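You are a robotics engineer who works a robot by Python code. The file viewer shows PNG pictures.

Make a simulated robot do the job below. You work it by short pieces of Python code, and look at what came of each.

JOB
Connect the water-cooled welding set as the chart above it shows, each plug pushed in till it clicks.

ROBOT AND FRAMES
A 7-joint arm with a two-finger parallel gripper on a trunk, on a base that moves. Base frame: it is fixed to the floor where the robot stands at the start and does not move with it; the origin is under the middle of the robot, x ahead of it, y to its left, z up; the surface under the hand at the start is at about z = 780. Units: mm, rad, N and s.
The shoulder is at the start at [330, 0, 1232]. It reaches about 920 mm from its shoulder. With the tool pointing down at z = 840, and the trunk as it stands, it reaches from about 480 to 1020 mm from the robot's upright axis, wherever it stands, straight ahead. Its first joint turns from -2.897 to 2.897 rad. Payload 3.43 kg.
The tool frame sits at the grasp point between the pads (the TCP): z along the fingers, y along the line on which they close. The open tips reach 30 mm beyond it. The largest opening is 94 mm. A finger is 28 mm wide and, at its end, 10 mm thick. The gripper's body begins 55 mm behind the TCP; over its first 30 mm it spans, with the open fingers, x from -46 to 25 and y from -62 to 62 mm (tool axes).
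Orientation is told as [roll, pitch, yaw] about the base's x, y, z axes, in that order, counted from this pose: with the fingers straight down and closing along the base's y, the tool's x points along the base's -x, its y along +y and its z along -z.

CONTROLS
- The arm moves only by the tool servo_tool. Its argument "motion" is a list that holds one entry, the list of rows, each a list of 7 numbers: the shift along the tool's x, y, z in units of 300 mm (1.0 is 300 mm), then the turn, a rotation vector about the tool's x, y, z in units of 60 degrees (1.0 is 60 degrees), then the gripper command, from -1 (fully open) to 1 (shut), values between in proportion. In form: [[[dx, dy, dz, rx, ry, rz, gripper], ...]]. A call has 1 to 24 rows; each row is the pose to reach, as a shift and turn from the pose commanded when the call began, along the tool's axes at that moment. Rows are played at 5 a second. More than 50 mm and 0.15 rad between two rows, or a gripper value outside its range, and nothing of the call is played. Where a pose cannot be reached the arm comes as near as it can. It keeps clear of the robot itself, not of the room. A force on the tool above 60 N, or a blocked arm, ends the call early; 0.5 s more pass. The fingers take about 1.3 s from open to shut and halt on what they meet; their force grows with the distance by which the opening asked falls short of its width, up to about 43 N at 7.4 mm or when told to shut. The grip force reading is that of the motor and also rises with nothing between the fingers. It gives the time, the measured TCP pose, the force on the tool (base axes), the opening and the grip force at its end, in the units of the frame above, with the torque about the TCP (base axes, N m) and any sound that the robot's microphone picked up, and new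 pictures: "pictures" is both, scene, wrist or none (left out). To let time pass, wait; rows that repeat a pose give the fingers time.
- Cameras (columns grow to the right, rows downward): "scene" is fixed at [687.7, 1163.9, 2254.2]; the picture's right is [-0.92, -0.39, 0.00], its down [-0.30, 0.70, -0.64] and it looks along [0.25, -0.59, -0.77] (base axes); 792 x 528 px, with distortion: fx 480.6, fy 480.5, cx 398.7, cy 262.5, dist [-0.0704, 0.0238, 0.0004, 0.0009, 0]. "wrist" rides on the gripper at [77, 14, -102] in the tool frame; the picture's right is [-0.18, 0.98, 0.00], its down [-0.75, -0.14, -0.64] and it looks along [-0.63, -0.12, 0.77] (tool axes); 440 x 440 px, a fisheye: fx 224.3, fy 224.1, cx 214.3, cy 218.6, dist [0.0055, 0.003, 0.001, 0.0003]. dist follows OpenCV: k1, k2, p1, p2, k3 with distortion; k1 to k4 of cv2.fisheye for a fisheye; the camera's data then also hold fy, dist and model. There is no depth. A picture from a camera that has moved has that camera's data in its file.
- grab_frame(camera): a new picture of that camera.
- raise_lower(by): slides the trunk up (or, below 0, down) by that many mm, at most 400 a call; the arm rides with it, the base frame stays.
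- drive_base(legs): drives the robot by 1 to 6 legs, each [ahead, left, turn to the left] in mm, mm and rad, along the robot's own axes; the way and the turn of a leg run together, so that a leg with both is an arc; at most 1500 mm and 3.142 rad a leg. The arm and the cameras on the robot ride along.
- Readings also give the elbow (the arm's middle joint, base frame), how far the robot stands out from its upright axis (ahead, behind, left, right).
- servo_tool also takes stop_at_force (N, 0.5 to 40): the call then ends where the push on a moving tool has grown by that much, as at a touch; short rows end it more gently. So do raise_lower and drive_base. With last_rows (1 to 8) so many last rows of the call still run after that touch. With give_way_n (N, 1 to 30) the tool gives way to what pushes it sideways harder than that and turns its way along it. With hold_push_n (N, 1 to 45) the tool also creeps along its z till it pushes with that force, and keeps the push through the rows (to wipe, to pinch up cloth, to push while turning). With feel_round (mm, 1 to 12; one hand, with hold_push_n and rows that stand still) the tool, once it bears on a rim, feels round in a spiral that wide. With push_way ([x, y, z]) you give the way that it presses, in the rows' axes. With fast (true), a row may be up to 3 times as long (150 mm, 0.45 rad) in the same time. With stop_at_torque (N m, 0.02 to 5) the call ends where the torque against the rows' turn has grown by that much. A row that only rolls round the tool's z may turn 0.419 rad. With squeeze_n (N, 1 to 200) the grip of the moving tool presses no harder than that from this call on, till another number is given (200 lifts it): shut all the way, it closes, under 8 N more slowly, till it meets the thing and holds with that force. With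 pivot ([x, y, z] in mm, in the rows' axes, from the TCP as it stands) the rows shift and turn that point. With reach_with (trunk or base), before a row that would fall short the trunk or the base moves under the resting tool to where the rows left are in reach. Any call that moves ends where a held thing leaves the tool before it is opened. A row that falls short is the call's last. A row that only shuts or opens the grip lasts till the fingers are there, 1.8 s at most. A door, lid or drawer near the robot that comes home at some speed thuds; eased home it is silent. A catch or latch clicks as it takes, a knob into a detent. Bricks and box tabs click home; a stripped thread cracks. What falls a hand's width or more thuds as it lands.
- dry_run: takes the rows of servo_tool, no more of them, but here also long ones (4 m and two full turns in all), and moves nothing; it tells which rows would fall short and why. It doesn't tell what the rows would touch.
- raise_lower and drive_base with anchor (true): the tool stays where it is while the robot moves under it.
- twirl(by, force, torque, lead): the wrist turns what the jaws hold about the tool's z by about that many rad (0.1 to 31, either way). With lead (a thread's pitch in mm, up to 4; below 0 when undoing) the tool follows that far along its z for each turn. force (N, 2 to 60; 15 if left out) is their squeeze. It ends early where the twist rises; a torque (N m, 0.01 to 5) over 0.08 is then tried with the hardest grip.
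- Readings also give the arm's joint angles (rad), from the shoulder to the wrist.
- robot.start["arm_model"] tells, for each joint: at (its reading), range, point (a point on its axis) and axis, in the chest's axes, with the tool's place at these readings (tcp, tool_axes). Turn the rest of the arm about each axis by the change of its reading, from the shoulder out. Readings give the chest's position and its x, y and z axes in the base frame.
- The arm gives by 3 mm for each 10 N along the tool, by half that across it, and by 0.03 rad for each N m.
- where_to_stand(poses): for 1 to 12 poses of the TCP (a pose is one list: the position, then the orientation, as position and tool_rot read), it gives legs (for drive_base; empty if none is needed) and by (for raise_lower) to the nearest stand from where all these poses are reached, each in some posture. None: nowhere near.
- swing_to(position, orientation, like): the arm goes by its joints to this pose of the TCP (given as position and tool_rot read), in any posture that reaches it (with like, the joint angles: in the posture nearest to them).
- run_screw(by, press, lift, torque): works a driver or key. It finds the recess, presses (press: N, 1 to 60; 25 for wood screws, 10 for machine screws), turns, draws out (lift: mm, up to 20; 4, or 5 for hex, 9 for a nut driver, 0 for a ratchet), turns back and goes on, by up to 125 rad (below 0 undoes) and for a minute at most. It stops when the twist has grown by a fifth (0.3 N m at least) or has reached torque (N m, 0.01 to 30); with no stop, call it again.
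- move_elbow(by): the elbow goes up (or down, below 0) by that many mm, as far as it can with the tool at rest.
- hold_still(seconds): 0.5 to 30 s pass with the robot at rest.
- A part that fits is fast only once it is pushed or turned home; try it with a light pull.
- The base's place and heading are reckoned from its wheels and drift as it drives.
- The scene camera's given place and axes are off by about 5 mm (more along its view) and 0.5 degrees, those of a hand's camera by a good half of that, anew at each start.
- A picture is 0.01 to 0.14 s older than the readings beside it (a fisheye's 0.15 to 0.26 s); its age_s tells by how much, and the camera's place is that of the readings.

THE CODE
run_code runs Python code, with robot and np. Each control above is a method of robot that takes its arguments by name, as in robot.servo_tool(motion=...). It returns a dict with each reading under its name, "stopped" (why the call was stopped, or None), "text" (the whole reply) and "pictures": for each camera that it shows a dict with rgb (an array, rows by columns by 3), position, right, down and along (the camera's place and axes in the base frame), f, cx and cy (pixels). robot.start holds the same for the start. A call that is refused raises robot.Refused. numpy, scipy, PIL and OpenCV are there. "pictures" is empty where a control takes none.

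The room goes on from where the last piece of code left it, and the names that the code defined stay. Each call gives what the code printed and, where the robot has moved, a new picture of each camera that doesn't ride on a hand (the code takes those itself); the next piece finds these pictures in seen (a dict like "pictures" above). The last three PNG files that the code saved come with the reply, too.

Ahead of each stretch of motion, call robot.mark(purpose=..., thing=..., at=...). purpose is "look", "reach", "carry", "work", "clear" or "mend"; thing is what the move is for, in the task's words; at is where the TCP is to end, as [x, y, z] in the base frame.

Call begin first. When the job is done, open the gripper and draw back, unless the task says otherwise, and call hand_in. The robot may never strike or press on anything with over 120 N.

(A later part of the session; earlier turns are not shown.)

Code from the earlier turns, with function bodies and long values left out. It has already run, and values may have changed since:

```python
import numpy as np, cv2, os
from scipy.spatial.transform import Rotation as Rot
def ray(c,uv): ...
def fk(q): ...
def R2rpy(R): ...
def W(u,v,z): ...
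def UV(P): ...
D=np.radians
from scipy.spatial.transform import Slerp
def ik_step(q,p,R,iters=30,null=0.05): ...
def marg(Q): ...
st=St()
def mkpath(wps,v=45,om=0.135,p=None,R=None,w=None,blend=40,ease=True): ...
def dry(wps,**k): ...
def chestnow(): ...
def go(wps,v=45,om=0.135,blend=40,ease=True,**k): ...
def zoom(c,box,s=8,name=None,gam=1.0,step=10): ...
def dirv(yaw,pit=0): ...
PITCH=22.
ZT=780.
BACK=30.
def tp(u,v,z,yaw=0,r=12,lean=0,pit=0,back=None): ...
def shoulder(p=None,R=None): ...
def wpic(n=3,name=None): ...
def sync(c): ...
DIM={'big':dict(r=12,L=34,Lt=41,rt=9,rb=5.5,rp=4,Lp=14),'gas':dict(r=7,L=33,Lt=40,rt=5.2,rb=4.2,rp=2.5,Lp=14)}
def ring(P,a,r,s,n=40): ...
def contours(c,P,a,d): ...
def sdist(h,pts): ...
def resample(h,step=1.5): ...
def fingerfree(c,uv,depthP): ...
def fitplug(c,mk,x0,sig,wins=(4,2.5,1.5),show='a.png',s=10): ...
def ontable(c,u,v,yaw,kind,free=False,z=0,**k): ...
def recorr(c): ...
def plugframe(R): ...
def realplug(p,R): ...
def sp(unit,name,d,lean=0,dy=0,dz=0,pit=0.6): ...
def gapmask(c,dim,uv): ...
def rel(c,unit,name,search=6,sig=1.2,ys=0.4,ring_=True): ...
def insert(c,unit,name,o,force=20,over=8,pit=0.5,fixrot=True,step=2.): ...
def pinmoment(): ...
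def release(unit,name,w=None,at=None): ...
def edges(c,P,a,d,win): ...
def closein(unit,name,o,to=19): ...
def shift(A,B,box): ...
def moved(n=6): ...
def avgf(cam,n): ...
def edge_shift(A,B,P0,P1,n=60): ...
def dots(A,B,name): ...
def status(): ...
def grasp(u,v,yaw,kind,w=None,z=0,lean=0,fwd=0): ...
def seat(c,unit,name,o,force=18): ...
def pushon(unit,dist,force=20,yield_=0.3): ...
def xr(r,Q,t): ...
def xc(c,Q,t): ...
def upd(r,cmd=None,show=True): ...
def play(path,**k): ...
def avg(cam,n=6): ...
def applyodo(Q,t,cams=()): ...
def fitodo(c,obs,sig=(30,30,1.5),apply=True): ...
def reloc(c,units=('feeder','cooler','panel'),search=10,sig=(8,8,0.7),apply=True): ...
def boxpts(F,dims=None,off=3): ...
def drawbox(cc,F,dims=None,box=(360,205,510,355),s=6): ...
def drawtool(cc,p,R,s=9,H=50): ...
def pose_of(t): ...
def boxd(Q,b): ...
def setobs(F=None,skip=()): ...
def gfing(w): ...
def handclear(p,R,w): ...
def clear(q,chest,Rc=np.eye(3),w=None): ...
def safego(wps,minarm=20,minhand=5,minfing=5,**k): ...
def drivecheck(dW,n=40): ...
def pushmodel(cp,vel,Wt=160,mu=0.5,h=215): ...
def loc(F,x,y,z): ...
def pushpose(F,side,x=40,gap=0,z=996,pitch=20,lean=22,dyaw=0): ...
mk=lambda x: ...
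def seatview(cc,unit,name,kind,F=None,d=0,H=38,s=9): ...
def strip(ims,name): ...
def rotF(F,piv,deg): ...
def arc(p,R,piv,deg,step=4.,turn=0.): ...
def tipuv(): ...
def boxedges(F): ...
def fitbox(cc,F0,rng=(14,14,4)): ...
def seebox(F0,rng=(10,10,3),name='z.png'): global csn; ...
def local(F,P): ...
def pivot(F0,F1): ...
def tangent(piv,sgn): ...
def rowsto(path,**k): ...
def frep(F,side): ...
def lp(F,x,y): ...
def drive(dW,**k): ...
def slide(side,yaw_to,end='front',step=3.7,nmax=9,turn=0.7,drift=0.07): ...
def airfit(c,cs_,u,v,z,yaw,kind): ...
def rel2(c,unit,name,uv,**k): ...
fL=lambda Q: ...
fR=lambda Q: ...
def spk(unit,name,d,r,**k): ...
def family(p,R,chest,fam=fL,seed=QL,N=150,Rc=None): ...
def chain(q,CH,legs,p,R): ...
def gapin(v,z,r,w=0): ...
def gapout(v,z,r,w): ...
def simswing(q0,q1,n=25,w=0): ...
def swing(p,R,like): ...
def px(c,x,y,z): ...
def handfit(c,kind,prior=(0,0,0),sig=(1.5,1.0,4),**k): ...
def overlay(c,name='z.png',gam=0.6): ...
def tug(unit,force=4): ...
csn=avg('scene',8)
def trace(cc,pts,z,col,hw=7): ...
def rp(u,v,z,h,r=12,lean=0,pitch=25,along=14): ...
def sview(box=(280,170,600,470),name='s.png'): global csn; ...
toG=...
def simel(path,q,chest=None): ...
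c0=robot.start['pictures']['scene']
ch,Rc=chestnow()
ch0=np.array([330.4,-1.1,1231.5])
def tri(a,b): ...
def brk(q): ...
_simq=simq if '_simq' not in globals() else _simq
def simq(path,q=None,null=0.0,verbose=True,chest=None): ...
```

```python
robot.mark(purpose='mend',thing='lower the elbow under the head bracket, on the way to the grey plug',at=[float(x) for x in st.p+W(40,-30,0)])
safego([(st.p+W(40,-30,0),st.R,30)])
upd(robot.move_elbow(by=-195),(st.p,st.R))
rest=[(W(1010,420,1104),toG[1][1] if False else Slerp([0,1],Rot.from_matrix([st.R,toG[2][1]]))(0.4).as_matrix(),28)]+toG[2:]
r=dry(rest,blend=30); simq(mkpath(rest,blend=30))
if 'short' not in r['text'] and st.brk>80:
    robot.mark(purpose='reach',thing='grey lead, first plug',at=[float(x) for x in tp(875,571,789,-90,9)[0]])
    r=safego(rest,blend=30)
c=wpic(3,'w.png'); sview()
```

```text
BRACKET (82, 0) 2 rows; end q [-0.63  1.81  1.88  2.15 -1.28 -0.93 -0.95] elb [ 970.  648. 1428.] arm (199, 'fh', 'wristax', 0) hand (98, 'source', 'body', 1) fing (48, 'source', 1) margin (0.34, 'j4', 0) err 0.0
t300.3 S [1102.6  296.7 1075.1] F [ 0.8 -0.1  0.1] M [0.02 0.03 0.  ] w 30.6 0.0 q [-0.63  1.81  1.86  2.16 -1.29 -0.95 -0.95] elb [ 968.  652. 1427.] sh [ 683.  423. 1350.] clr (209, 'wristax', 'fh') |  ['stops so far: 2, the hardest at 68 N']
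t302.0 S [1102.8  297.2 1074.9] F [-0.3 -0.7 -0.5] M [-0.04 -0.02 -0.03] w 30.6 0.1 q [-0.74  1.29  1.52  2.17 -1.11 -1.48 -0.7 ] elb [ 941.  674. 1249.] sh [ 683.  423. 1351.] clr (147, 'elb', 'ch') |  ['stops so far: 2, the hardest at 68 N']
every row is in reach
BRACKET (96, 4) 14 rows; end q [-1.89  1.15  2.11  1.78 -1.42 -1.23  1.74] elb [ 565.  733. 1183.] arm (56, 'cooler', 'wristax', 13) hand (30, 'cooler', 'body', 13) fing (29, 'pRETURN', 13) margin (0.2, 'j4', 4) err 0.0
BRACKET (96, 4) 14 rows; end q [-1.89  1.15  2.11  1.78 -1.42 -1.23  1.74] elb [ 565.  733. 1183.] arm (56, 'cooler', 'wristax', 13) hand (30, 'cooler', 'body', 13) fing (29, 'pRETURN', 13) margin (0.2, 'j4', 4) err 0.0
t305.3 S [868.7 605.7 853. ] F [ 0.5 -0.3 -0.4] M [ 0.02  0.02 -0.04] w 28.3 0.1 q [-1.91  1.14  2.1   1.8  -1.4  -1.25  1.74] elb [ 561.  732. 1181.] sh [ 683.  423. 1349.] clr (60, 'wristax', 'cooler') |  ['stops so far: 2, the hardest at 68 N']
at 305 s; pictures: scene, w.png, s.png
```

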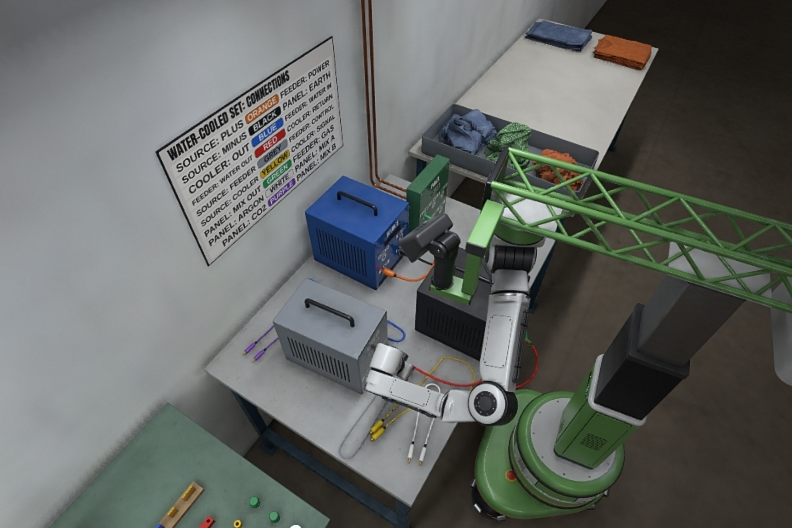

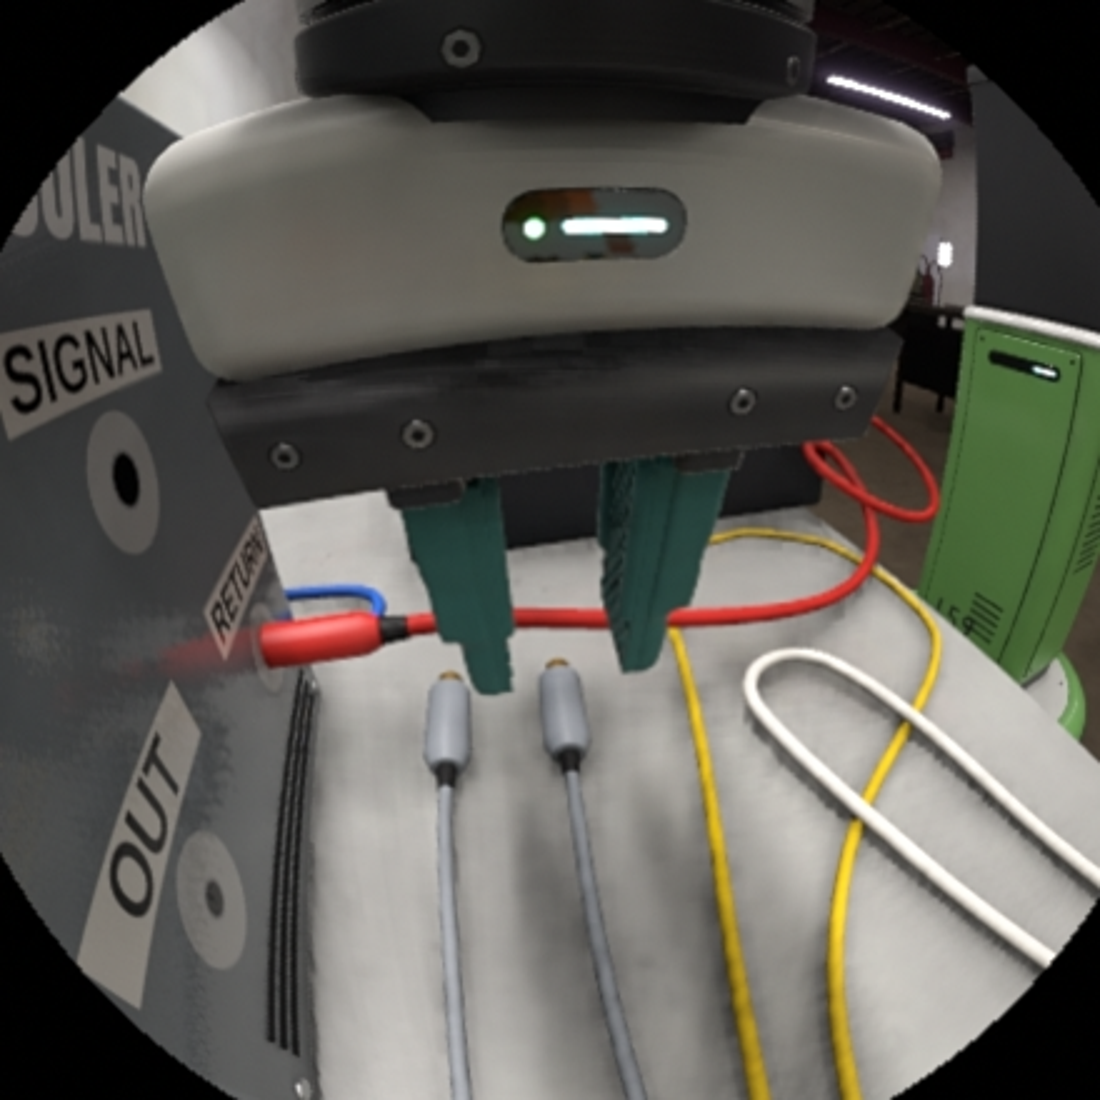

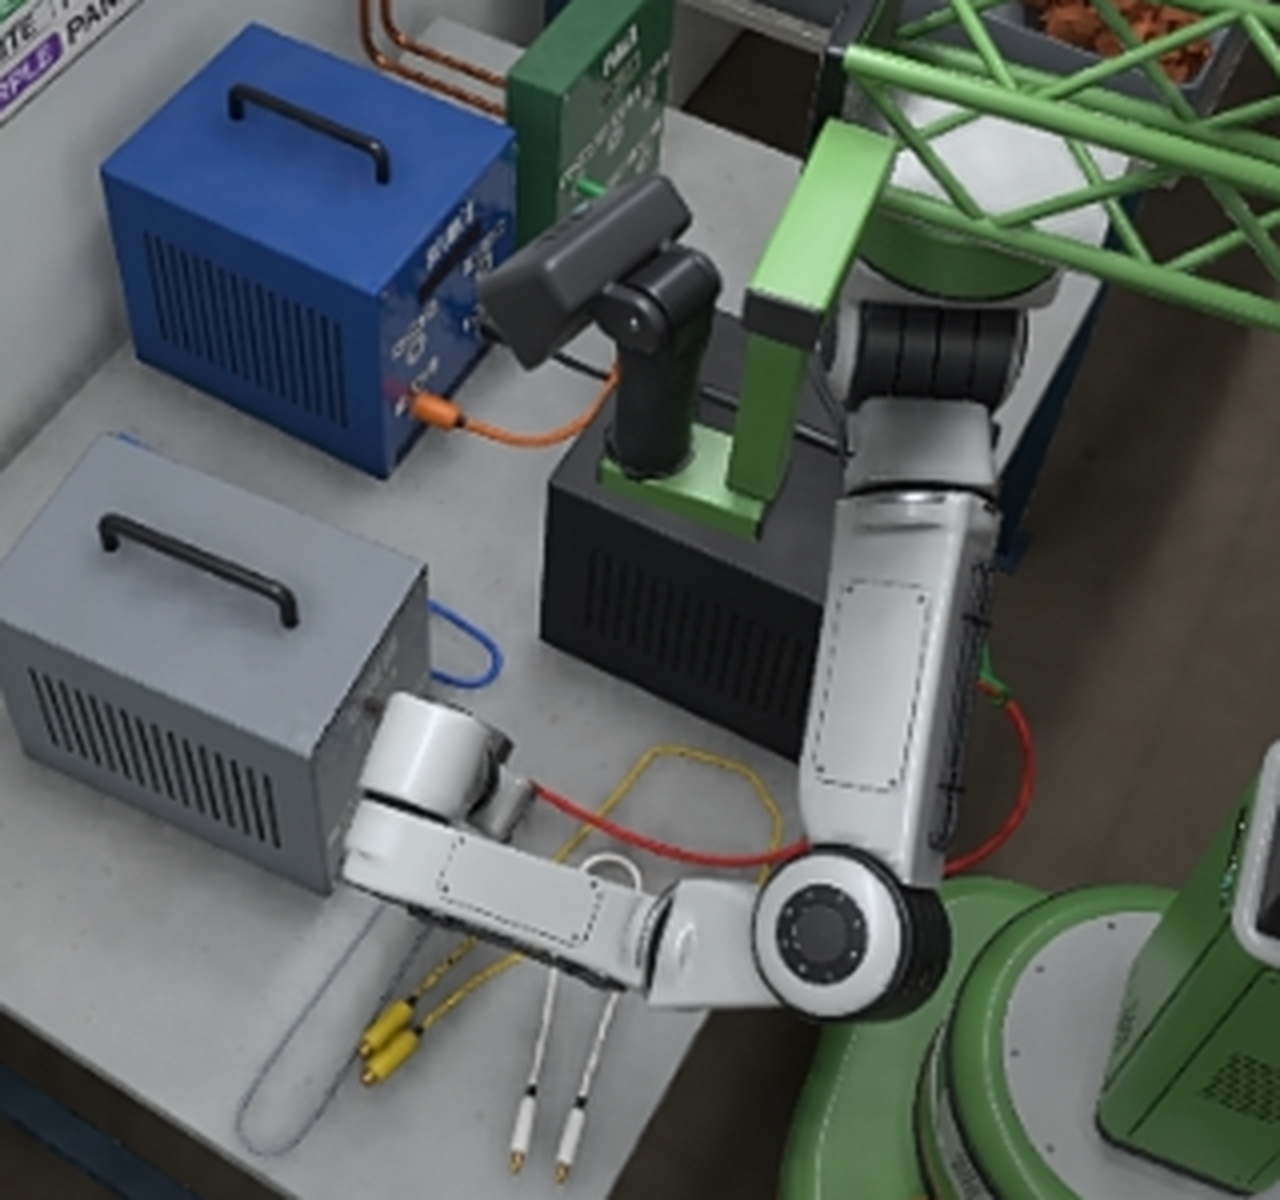

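```python
print(px(c,558,672,789),px(c,452,684,789))
a=px(c,558,672,789); b=px(c,571,770,785); print(a,b)
x2,im2=ontable(c,a[0],a[1],-90,'sig')
a=px(c,452,684,789)
x1,im1=ontable(c,a[0],a[1],-90,'sig')
strip([im1,im2],'a.png')
print('red',[px(c,x,y,z).round() for x,y,z in((265,645,840),(395,628,838),(560,616,830),(560,616,820),(700,618,815))])
reloc(c,('cooler',),search=14,apply=False); overlay(c)
cG=c
```

```text
[864.06377052 566.54175046 789.        ] [909.82824958 564.78947911 789.        ]
[864.06377052 566.54175046 789.        ] [867.80393995 618.12064719 785.        ]
on table [864.6 572.  -94.2  -0.3] rms 0.49
on table [911.  570.9 -91.7  -0.8] rms 0.48
red [array([969., 594., 840.]), array([922., 590., 838.]), array([863., 584., 830.]), array([862., 570., 820.]), array([806., 579., 815.])]
odo fix du,dv,deg,dz [ 6.71  0.27 -0.39  0.26] sd [0.85 0.86 0.49] chi 1.3 ['OUT', 'SIGNAL']
at 305 s; pictures: a.png, z.png
```

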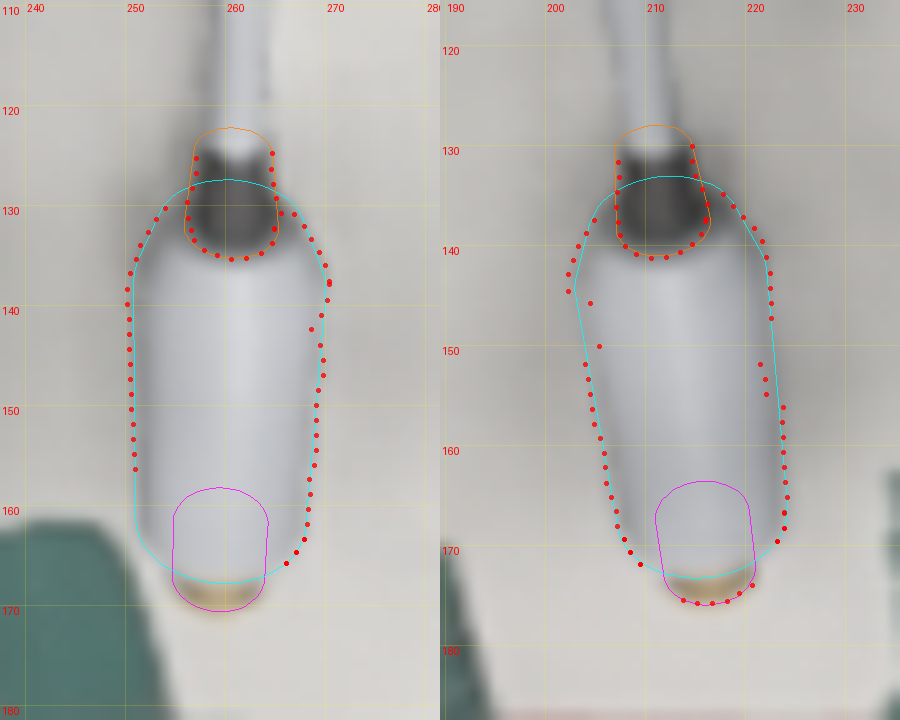

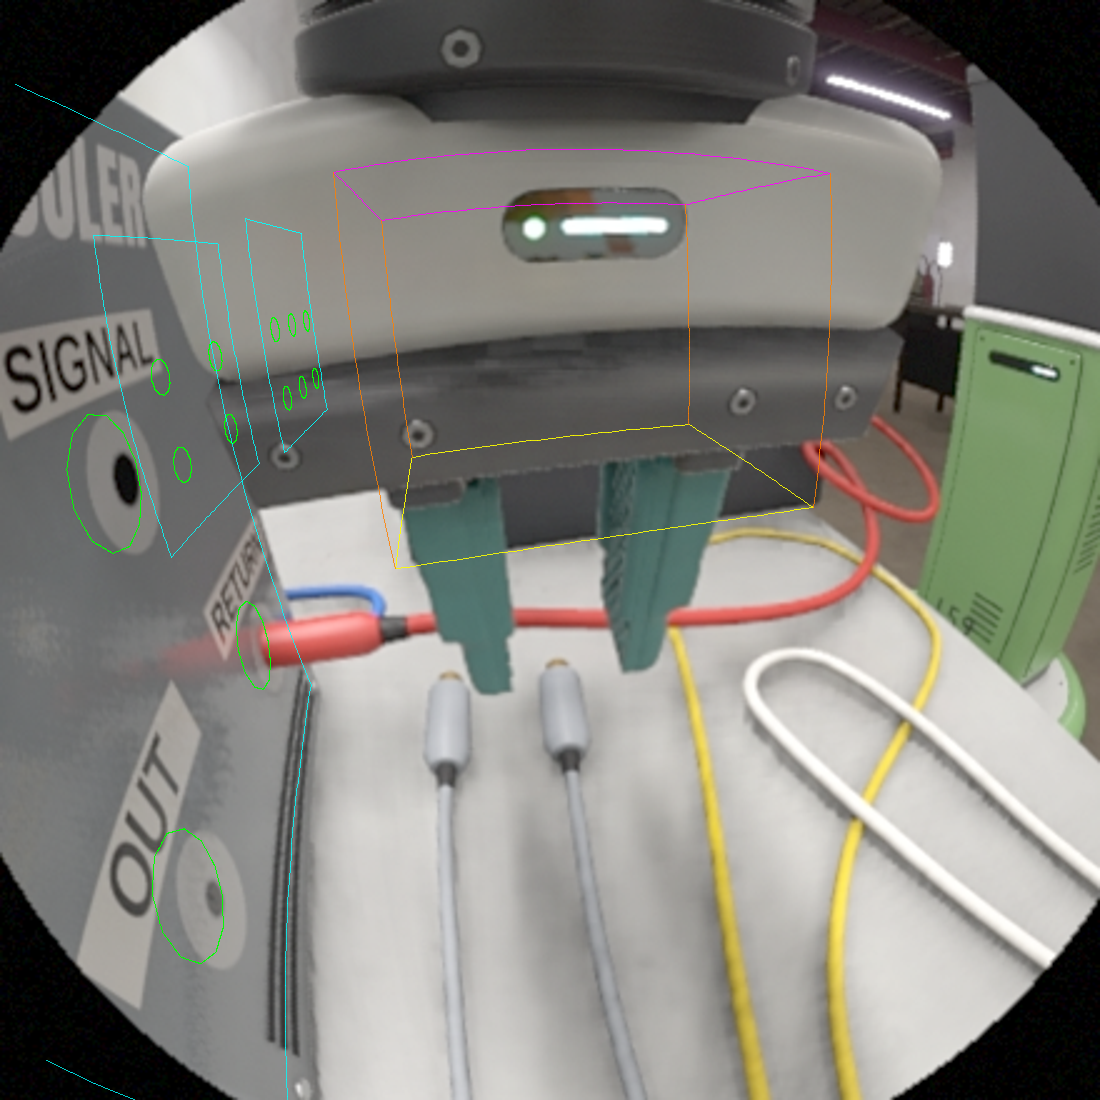

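```python
def grasp(u,v,yaw,kind,w=None,z=0,lean=0,fwd=0,slant=0,side=0):
    r=DIM[kind]['r']; st.rad=r; st.kind=kind; w=w or 2*r+12; z0=ZT+r-1.5+z; u+=fwd*np.cos(D(yaw)); v+=fwd*np.sin(D(yaw)); a=dirv(yaw)*slant+dirv(yaw+90)*side
    p1,R1=tp(u,v,z0,yaw,r,lean)
    go([(p1+[0,0,30]-a*26,R1,w),(p1+[0,0,8]-a*4,R1,w)],v=30,blend=10)
    r_=play([(p1+[0,0,dz],R1,w) for dz in (4,1.5,0,-1.5,-3)],stop_at_force=2.5)
    p1,R1=(st.p+[0,0,0.6],st.R) if r_['stopped'] else (st.p+[0,0,1.5],st.R)
    play([(p1,R1,0)]*3)
    c=wpic(3,'w.png'); S=UV(shoulder(c['tp2'],c['tR2'])+shoulder())/2; al=(u-S[0])*np.cos(D(yaw))+(v-S[1])*np.sin(D(yaw))-fwd; up=1.1 if r_['stopped'] else ZT+r+z-S[2]
    print('expected along, up',round(al,1),round(up,1)); st.hx,im=handfit(c,kind,prior=(al,up,0),sig=(2,0.6,4)); im.save('h.png'); st.held=st.r['grip_width']; return c
print(UV(c['tp2']),UV(c['tp']),BACK,PITCH)
sync(c)
c=grasp(864.6,572,-94,'sig',slant=0.55)
```

```text
[869.34336043 636.30128787 877.18776075] [868.6320479  635.78823509 878.5       ] 30.0 22.0
t306.7 S [865.5 574.4 797.6] F [-0.5 -1.2 -0.3] M [-0.01 -0.    0.  ] w 30.2 0.0 q [-1.88  1.06  2.18  1.73 -1.31 -1.19  1.78] elb [ 577.  715. 1150.] sh [ 683.  423. 1349.] clr (47, 'wristax', 'cooler') |  ['stops so far: 2, the hardest at 68 N']
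t308.4 S [865.8 571.7 787.7] F [-0.   0.2  1.9] M [0.03 0.03 0.  ] w 30.2 0.0 q [-1.88  1.04  2.2   1.71 -1.3  -1.18  1.79] elb [ 578.  712. 1146.] sh [ 683.  423. 1349.] clr (47, 'wristax', 'cooler') | stopped in row 5: the force on the tool changed by as much as was asked; th ['stops so far: 2, the hardest at 68 N']
t309.8 S [865.3 571.2 788.5] F [-0.   0.1  0.5] M [ 0.01  0.01 -0.04] w 16.2 43.3 q [-1.88  1.04  2.19  1.71 -1.3  -1.18  1.79] elb [ 578.  712. 1146.] sh [ 683.  423. 1349.] clr (47, 'wristax', 'cooler') |  ['mean force: [-0.27, -0.01, 0.02]', 'stops so far: 2, the hardest at 68 N']
expected along, up -0.9 1.1
in hand: along,up,tilt,left,yaw [ 4.7 -0.5  4.   0.   1.2] rms 0.79
at 310 s; pictures: scene, w.png, a.png, h.png
```

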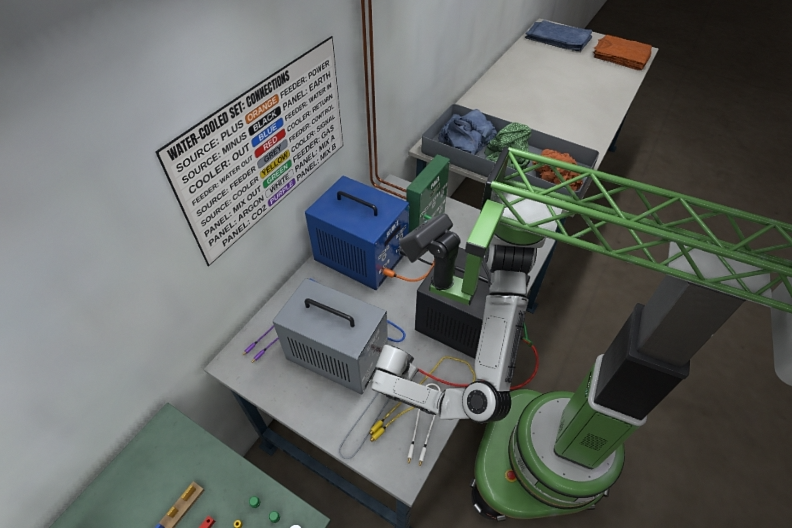

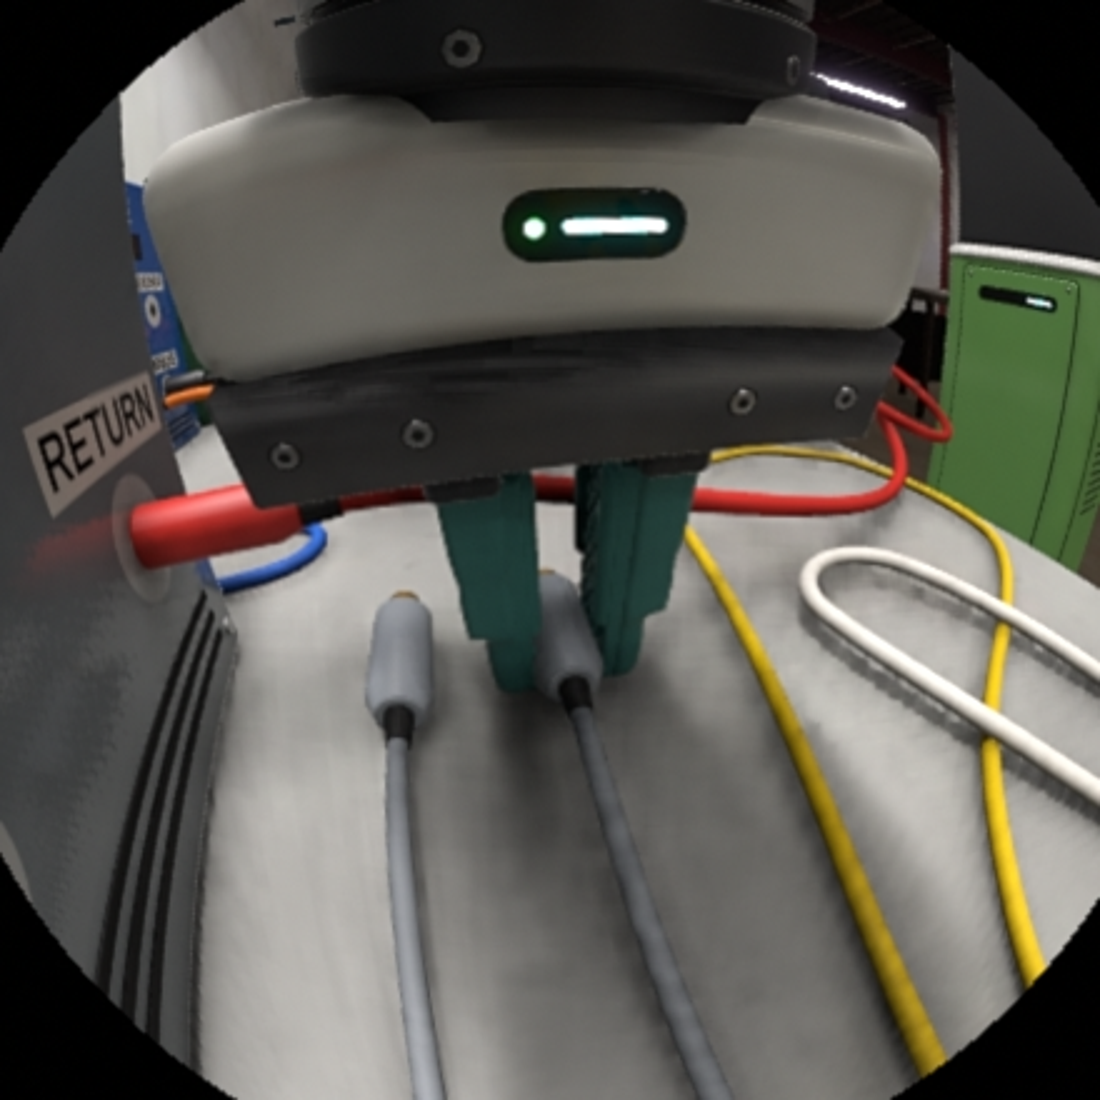

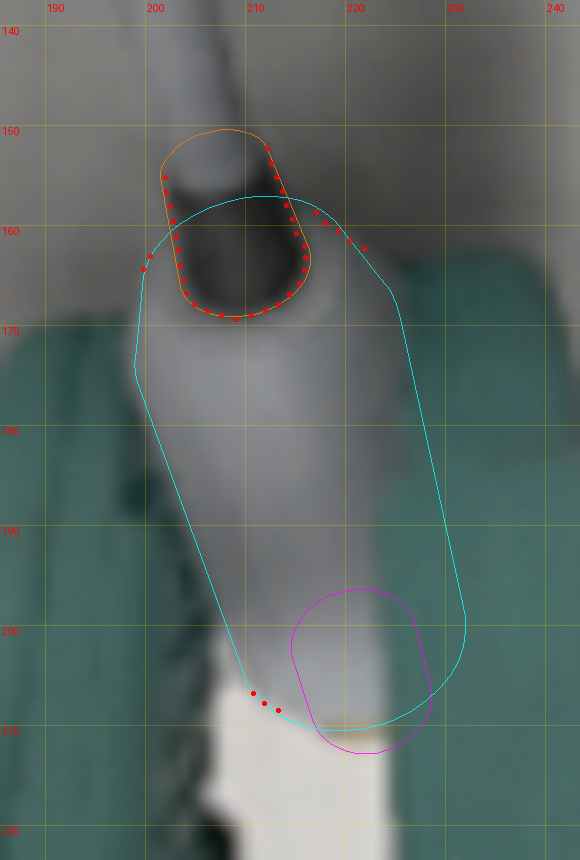

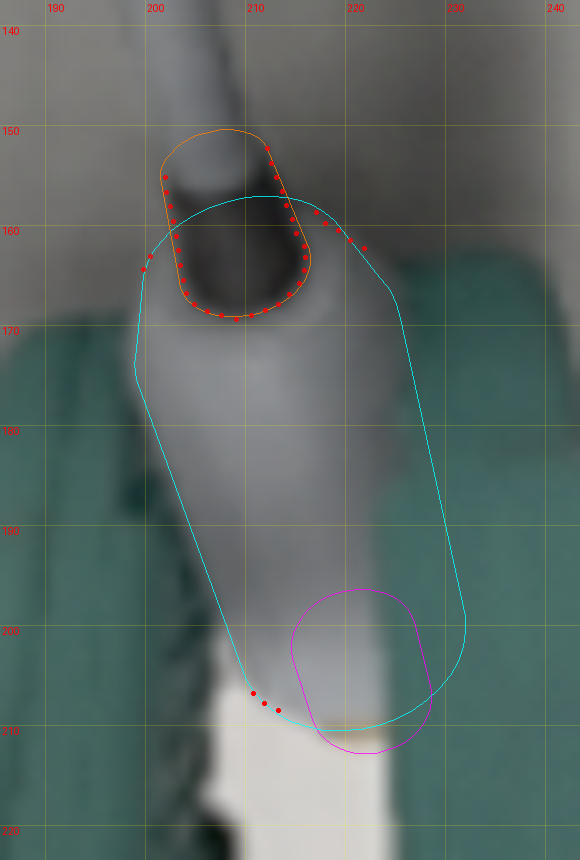

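```python
xa,ia=ontable(c,911,571,-91.7,'sig'); xb,ib=ontable(c,911,571,-91.7,'sig',free=True); xc_,ic=ontable(cG,911,571,-91.7,'sig',free=True)
xd,id_=ontable(c,865,570,-94,'sig')
strip([ia,ib,id_],'a.png')
```

```text
on table [911.5 569.4 -92.3   0.3] rms 0.61
on table [912.6 567.9 -91.3   8.3  42.1  10.6   5.1   3.9] rms 0.7
on table [910.8 571.6 -92.3   9.3  40.4  10.    5.    4. ] rms 0.33
on table [866.8 571.5 -94.4   0. ] rms 0.85
at 310 s; pictures: a.png
```

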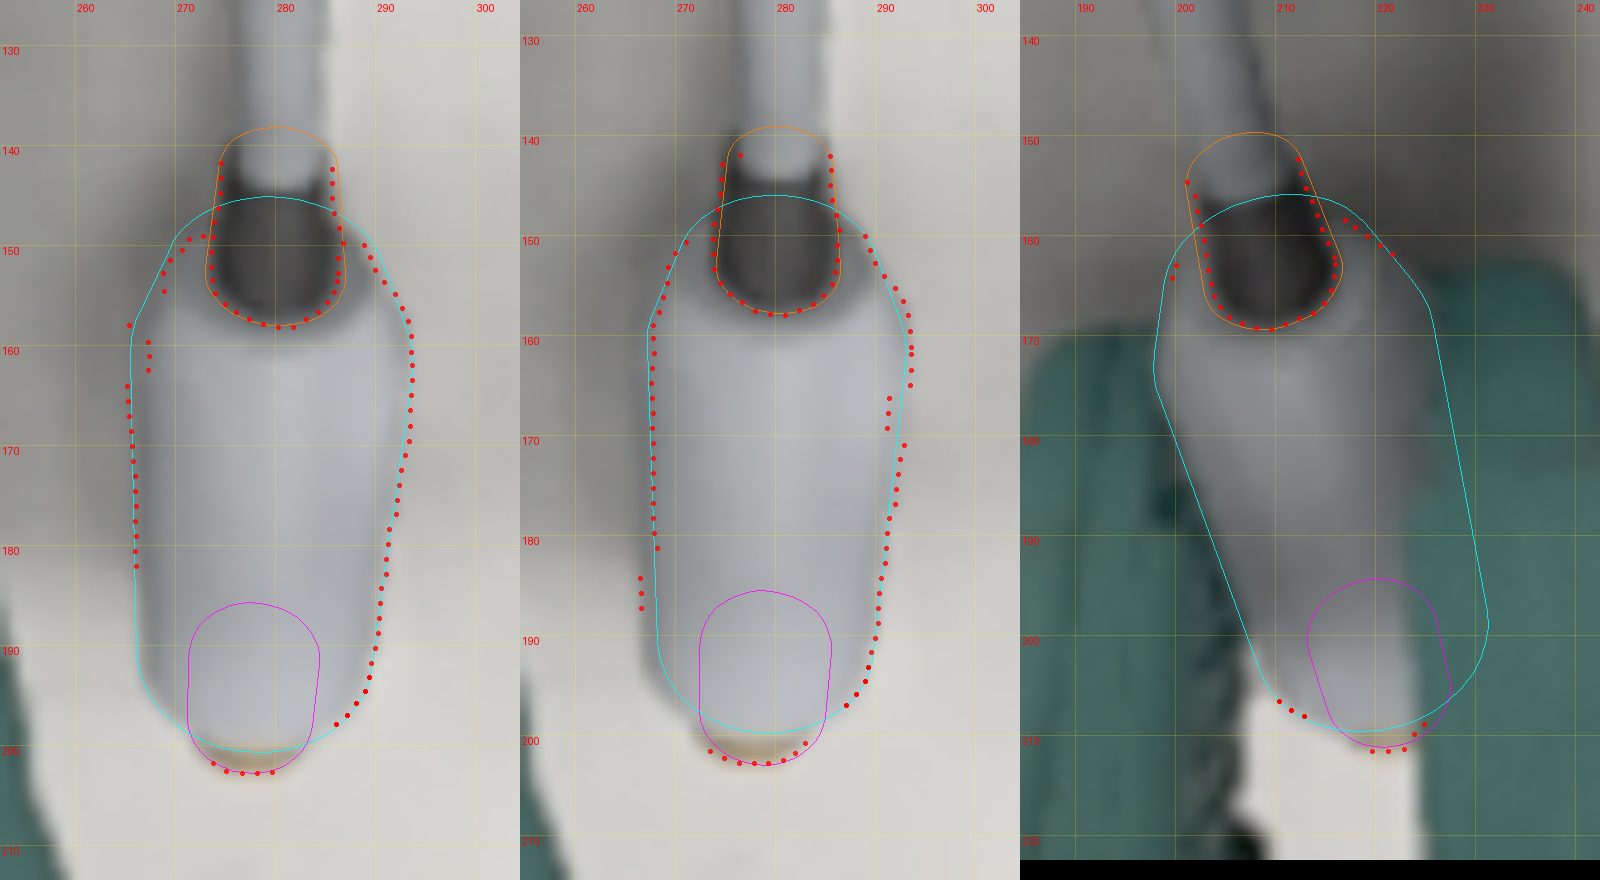

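```python
st.hx,im=handfit(c,'sig',prior=(0,1.0,0),sig=(2,0.4,0.8)); print(UV(c['tp2']),UV(c['tp']), UV(shoulder(c['tp2'],c['tR2'])))
print(np.degrees(R2rpy(c['tR2'])),np.degrees(R2rpy(c['tR'])))
S=UV(shoulder(st.p,st.R)); print(S)
pre=sp('source','FEEDER',22)
carry=[(*tp(866,600,802,-94,9),0),(*tp(864,625,850,-92,9),0),(*tp(875,612,985,-62,9),0),(*tp(985,482,1000,-40,9),0),(*tp(1088,385,1000,-20,9,pit=-8),0),(*tp(1116,250,995,-3,9,pit=-10),0),(*tp(1120,184,975,0,9,pit=-10),0),(*tp(1122,182,950,0,9,pit=-9),0),(*pre,0)]
path=mkpath(carry,blend=25); simq(path); print(st.brk); r=dry(carry,blend=25)
```

```text
in hand: along,up,tilt,left,yaw [ 2.1 -0.   1.5 -0.4  0.1] rms 0.82
[869.17375593 600.6144006  813.22033875] [867.52398407 601.18213455 814.1       ] [866.95798447 570.71169508 787.60240442]
[   0.0493792   -21.96571619 -102.51464101] [  -0.          -22.05887511 -102.40419516]
[865.77104252 571.70271237 788.33084045]
21 rows; end q [-0.28  0.96  1.57  1.79 -0.62 -1.61 -1.31] elb [ 977.  511. 1138.] arm (46, 'cooler', 'wristax', 0) hand (6, 'feeder', 'cam', 20) fing (16, 'cooler', 9) margin (0.13, 'j6', 16) err 0.0
145
every row is in reach
at 310 s; pictures: scene, a.png
```

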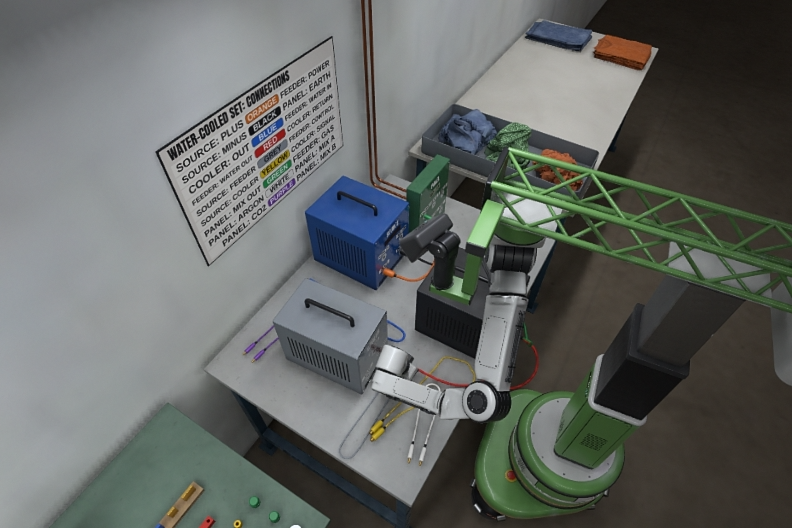

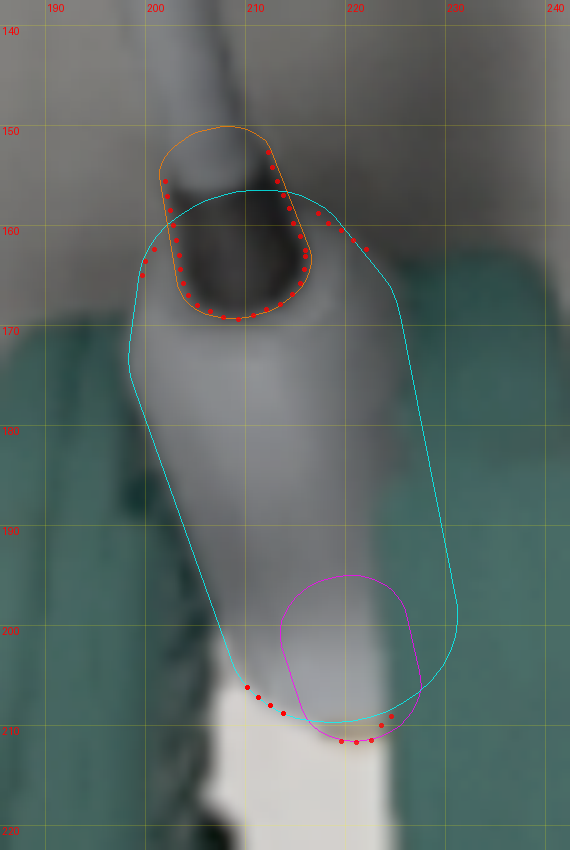

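```python
st.hx=np.array([1.0,0.6,0.7,-0.3,0.])
pre=sp('source','FEEDER',21)
carry=[(*tp(866,600,802,-94,9),0),(*tp(864,625,850,-92,9),0),(*tp(868,612,985,-62,9),0),(*tp(975,478,1003,-40,9),0),(*tp(1088,385,1000,-20,9,pit=-8),0),(*tp(1116,250,995,-3,9,pit=-10),0),(*tp(1120,184,975,0,9,pit=-10),0),(*tp(1123,182,948,0,9,pit=-9),0),(*pre,0),(*pre,0)]
robot.mark(purpose='carry',thing='grey plug to SOURCE: FEEDER',at=[float(x) for x in pre[0]])
r=safego(carry,blend=25)
c=wpic(3,'w.png'); sview(); hx,im=handfit(c,'sig',prior=st.hx[:3],sig=(1.5,0.6,2),show='h.png'); o,F=rel(c,'source','FEEDER')
```

```text
21 rows; end q [-0.28  0.96  1.57  1.8  -0.6  -1.61 -1.31] elb [ 976.  512. 1137.] arm (46, 'cooler', 'wristax', 0) hand (7, 'feeder', 'cam', 20) fing (23, 'feeder', 11) margin (0.14, 'j6', 15) err 0.0
t314.4 S [1129.6  178.1  921. ] F [-0.4  0.  -0.4] M [0.03 0.   0.  ] w 16.3 43.2 q [-0.27  0.93  1.54  1.8  -0.57 -1.63 -1.28] elb [ 973.  507. 1127.] sh [ 683.  423. 1349.] clr (61, 'elb', 'feeder') |  ['stops so far: 2, the hardest at 68 N']
in hand: along,up,tilt,left,yaw [ 1.8  0.2  2.1 -0.6 -0.3] rms 0.83
rel: shoulder before, tip left, tip up [19.9 -3.7  1.3] yaw,pitch [-0.4  0.6] face [1151.6  243.1  839.8    0.5] ['COOLER'] 8 edge pts, chi 5.8
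at 315 s; pictures: scene, s.png, h.png, a.png
```

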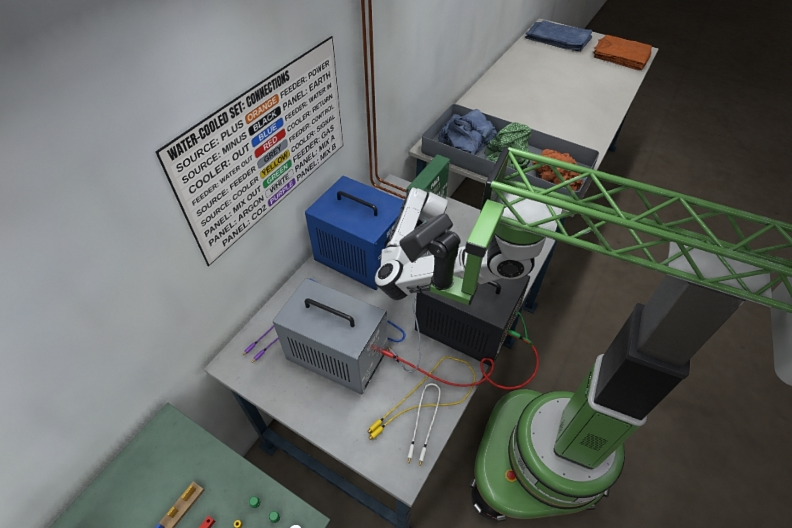

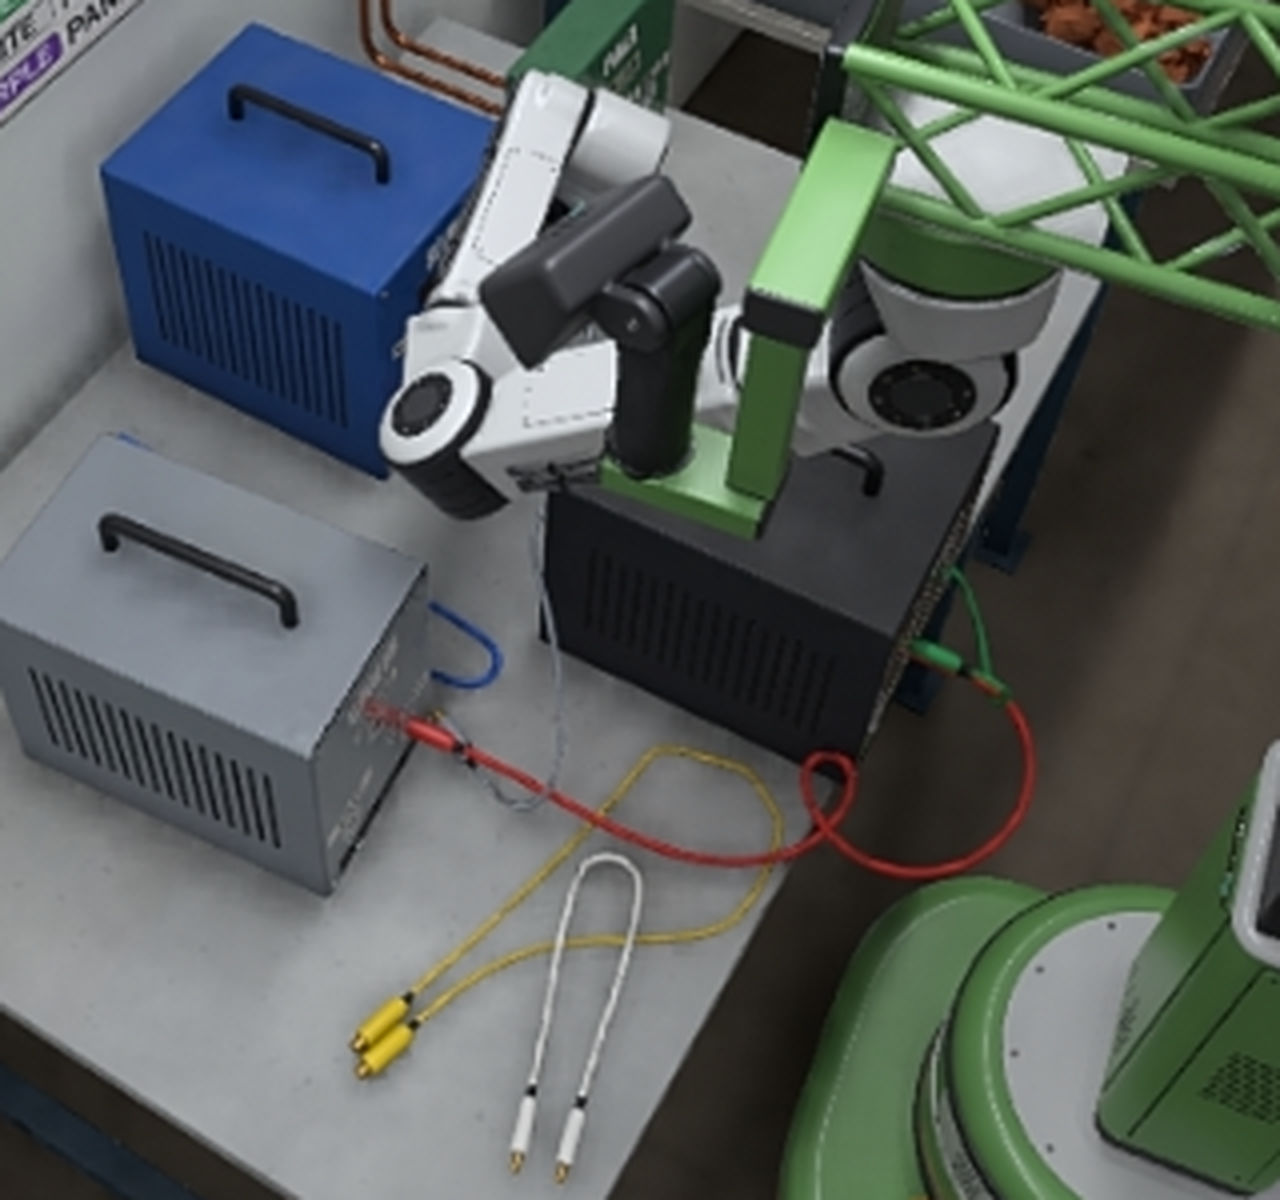

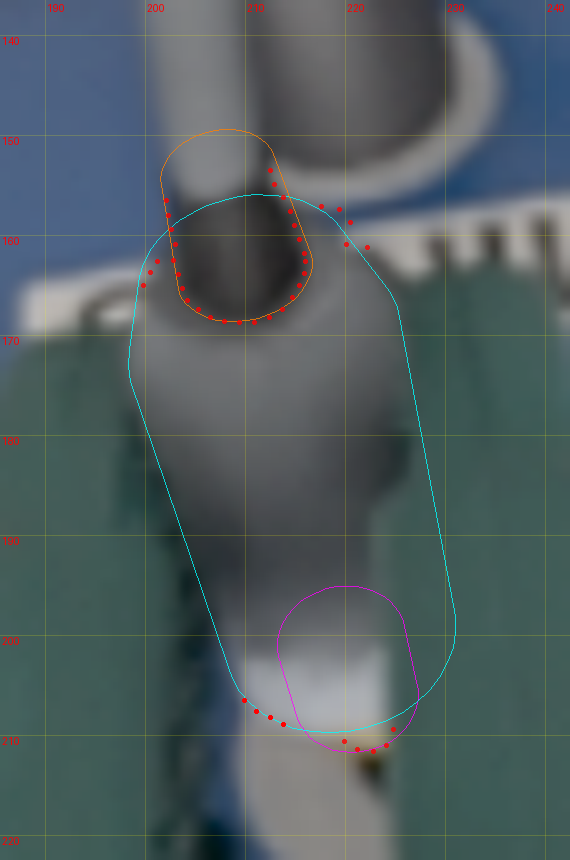

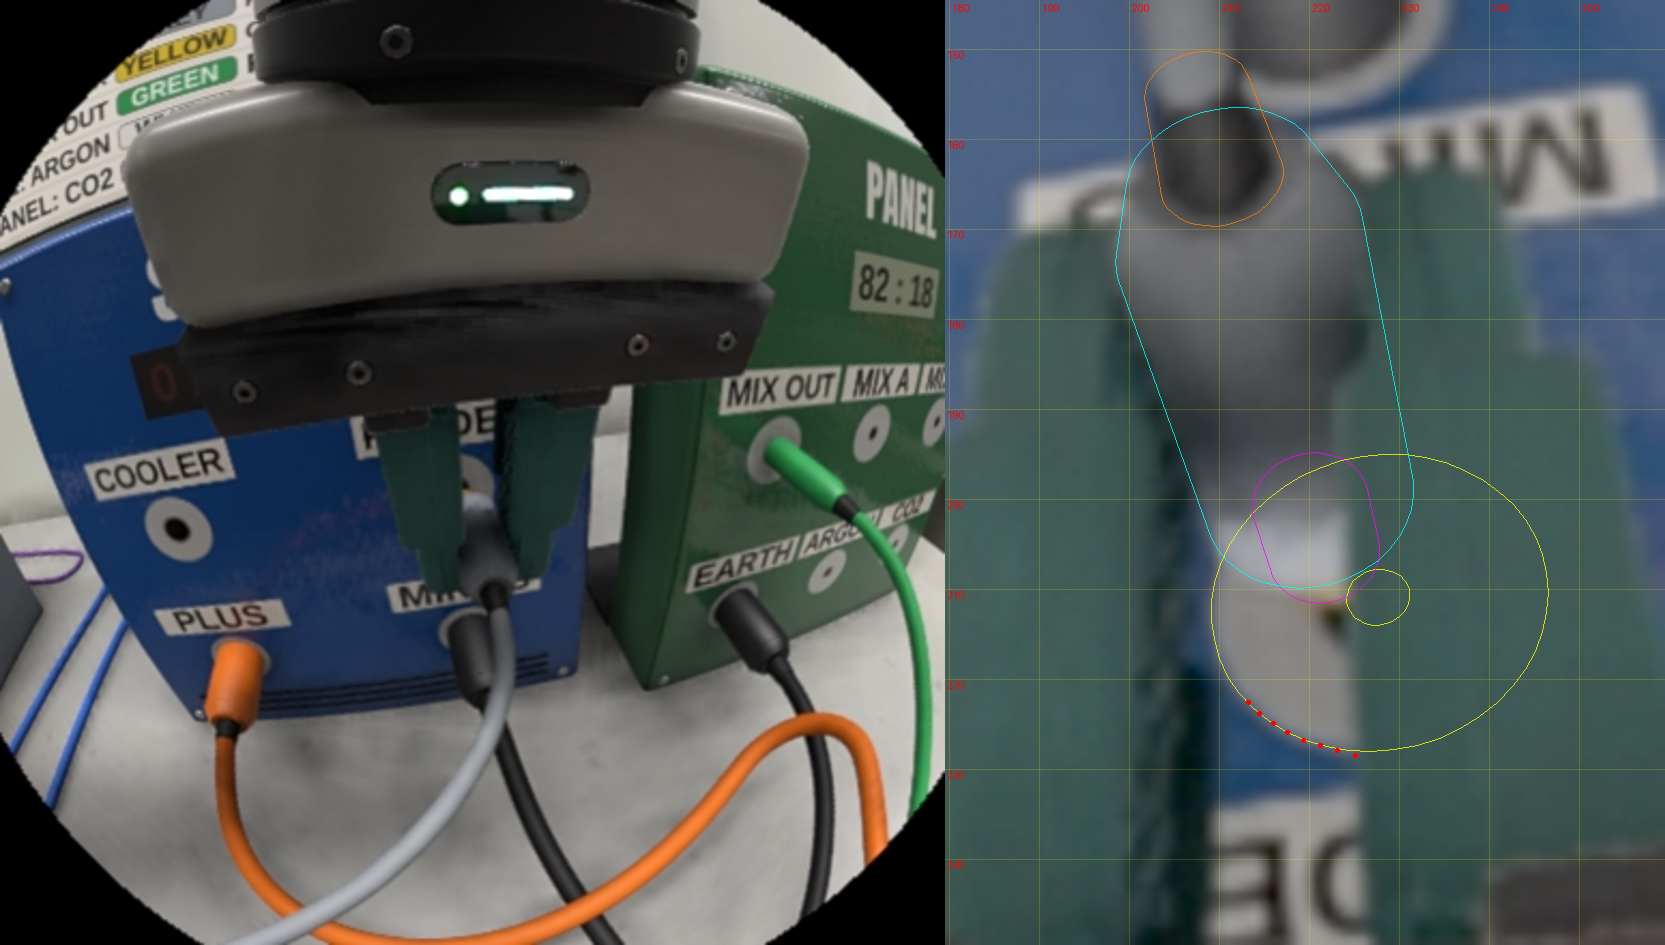

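```python
st.hx=np.array([1.4,0.4,1.3,-0.4,0.]); o,F=rel(c,'source','FEEDER')
ok=seat(c,'source','FEEDER',o,force=20); print(ok)
c=wpic(3,'w.png')
```

```text
rel: shoulder before, tip left, tip up [19.5 -3.7  1.2] yaw,pitch [-0.4  1.2] face [1151.6  243.1  839.8    0.5] ['COOLER'] 8 edge pts, chi 5.8
t317.6 S [1152.6  182.9  919.1] F [-15.5  -0.9   1.3] M [-0.06  0.27  0.  ] w 16.3 43.1 q [-0.26  0.95  1.51  1.72 -0.63 -1.58 -1.23] elb [ 979.  509. 1136.] sh [ 683.  423. 1349.] clr (69, 'upper', 'cooler') |  ['heard: snap', 'stops so far: 2, the hardest at 68 N']
SNAP
t318.5 S [1152.7  183.   919. ] F [ 0.3 -6.5 -2.2] M [-0.16  0.04 -0.18] w 16.3 43.5 q [-0.27  0.95  1.52  1.73 -0.61 -1.58 -1.23] elb [ 976.  512. 1134.] sh [ 684.  422. 1349.] clr (67, 'upper', 'cooler') |  ['mean force: [-0.35, -5.45, -1.73]', 'stops so far: 2, the hardest at 68 N']
   pull 0.4 N, hand moved 0.3
True
at 319 s; pictures: scene, a.png, w.png
```

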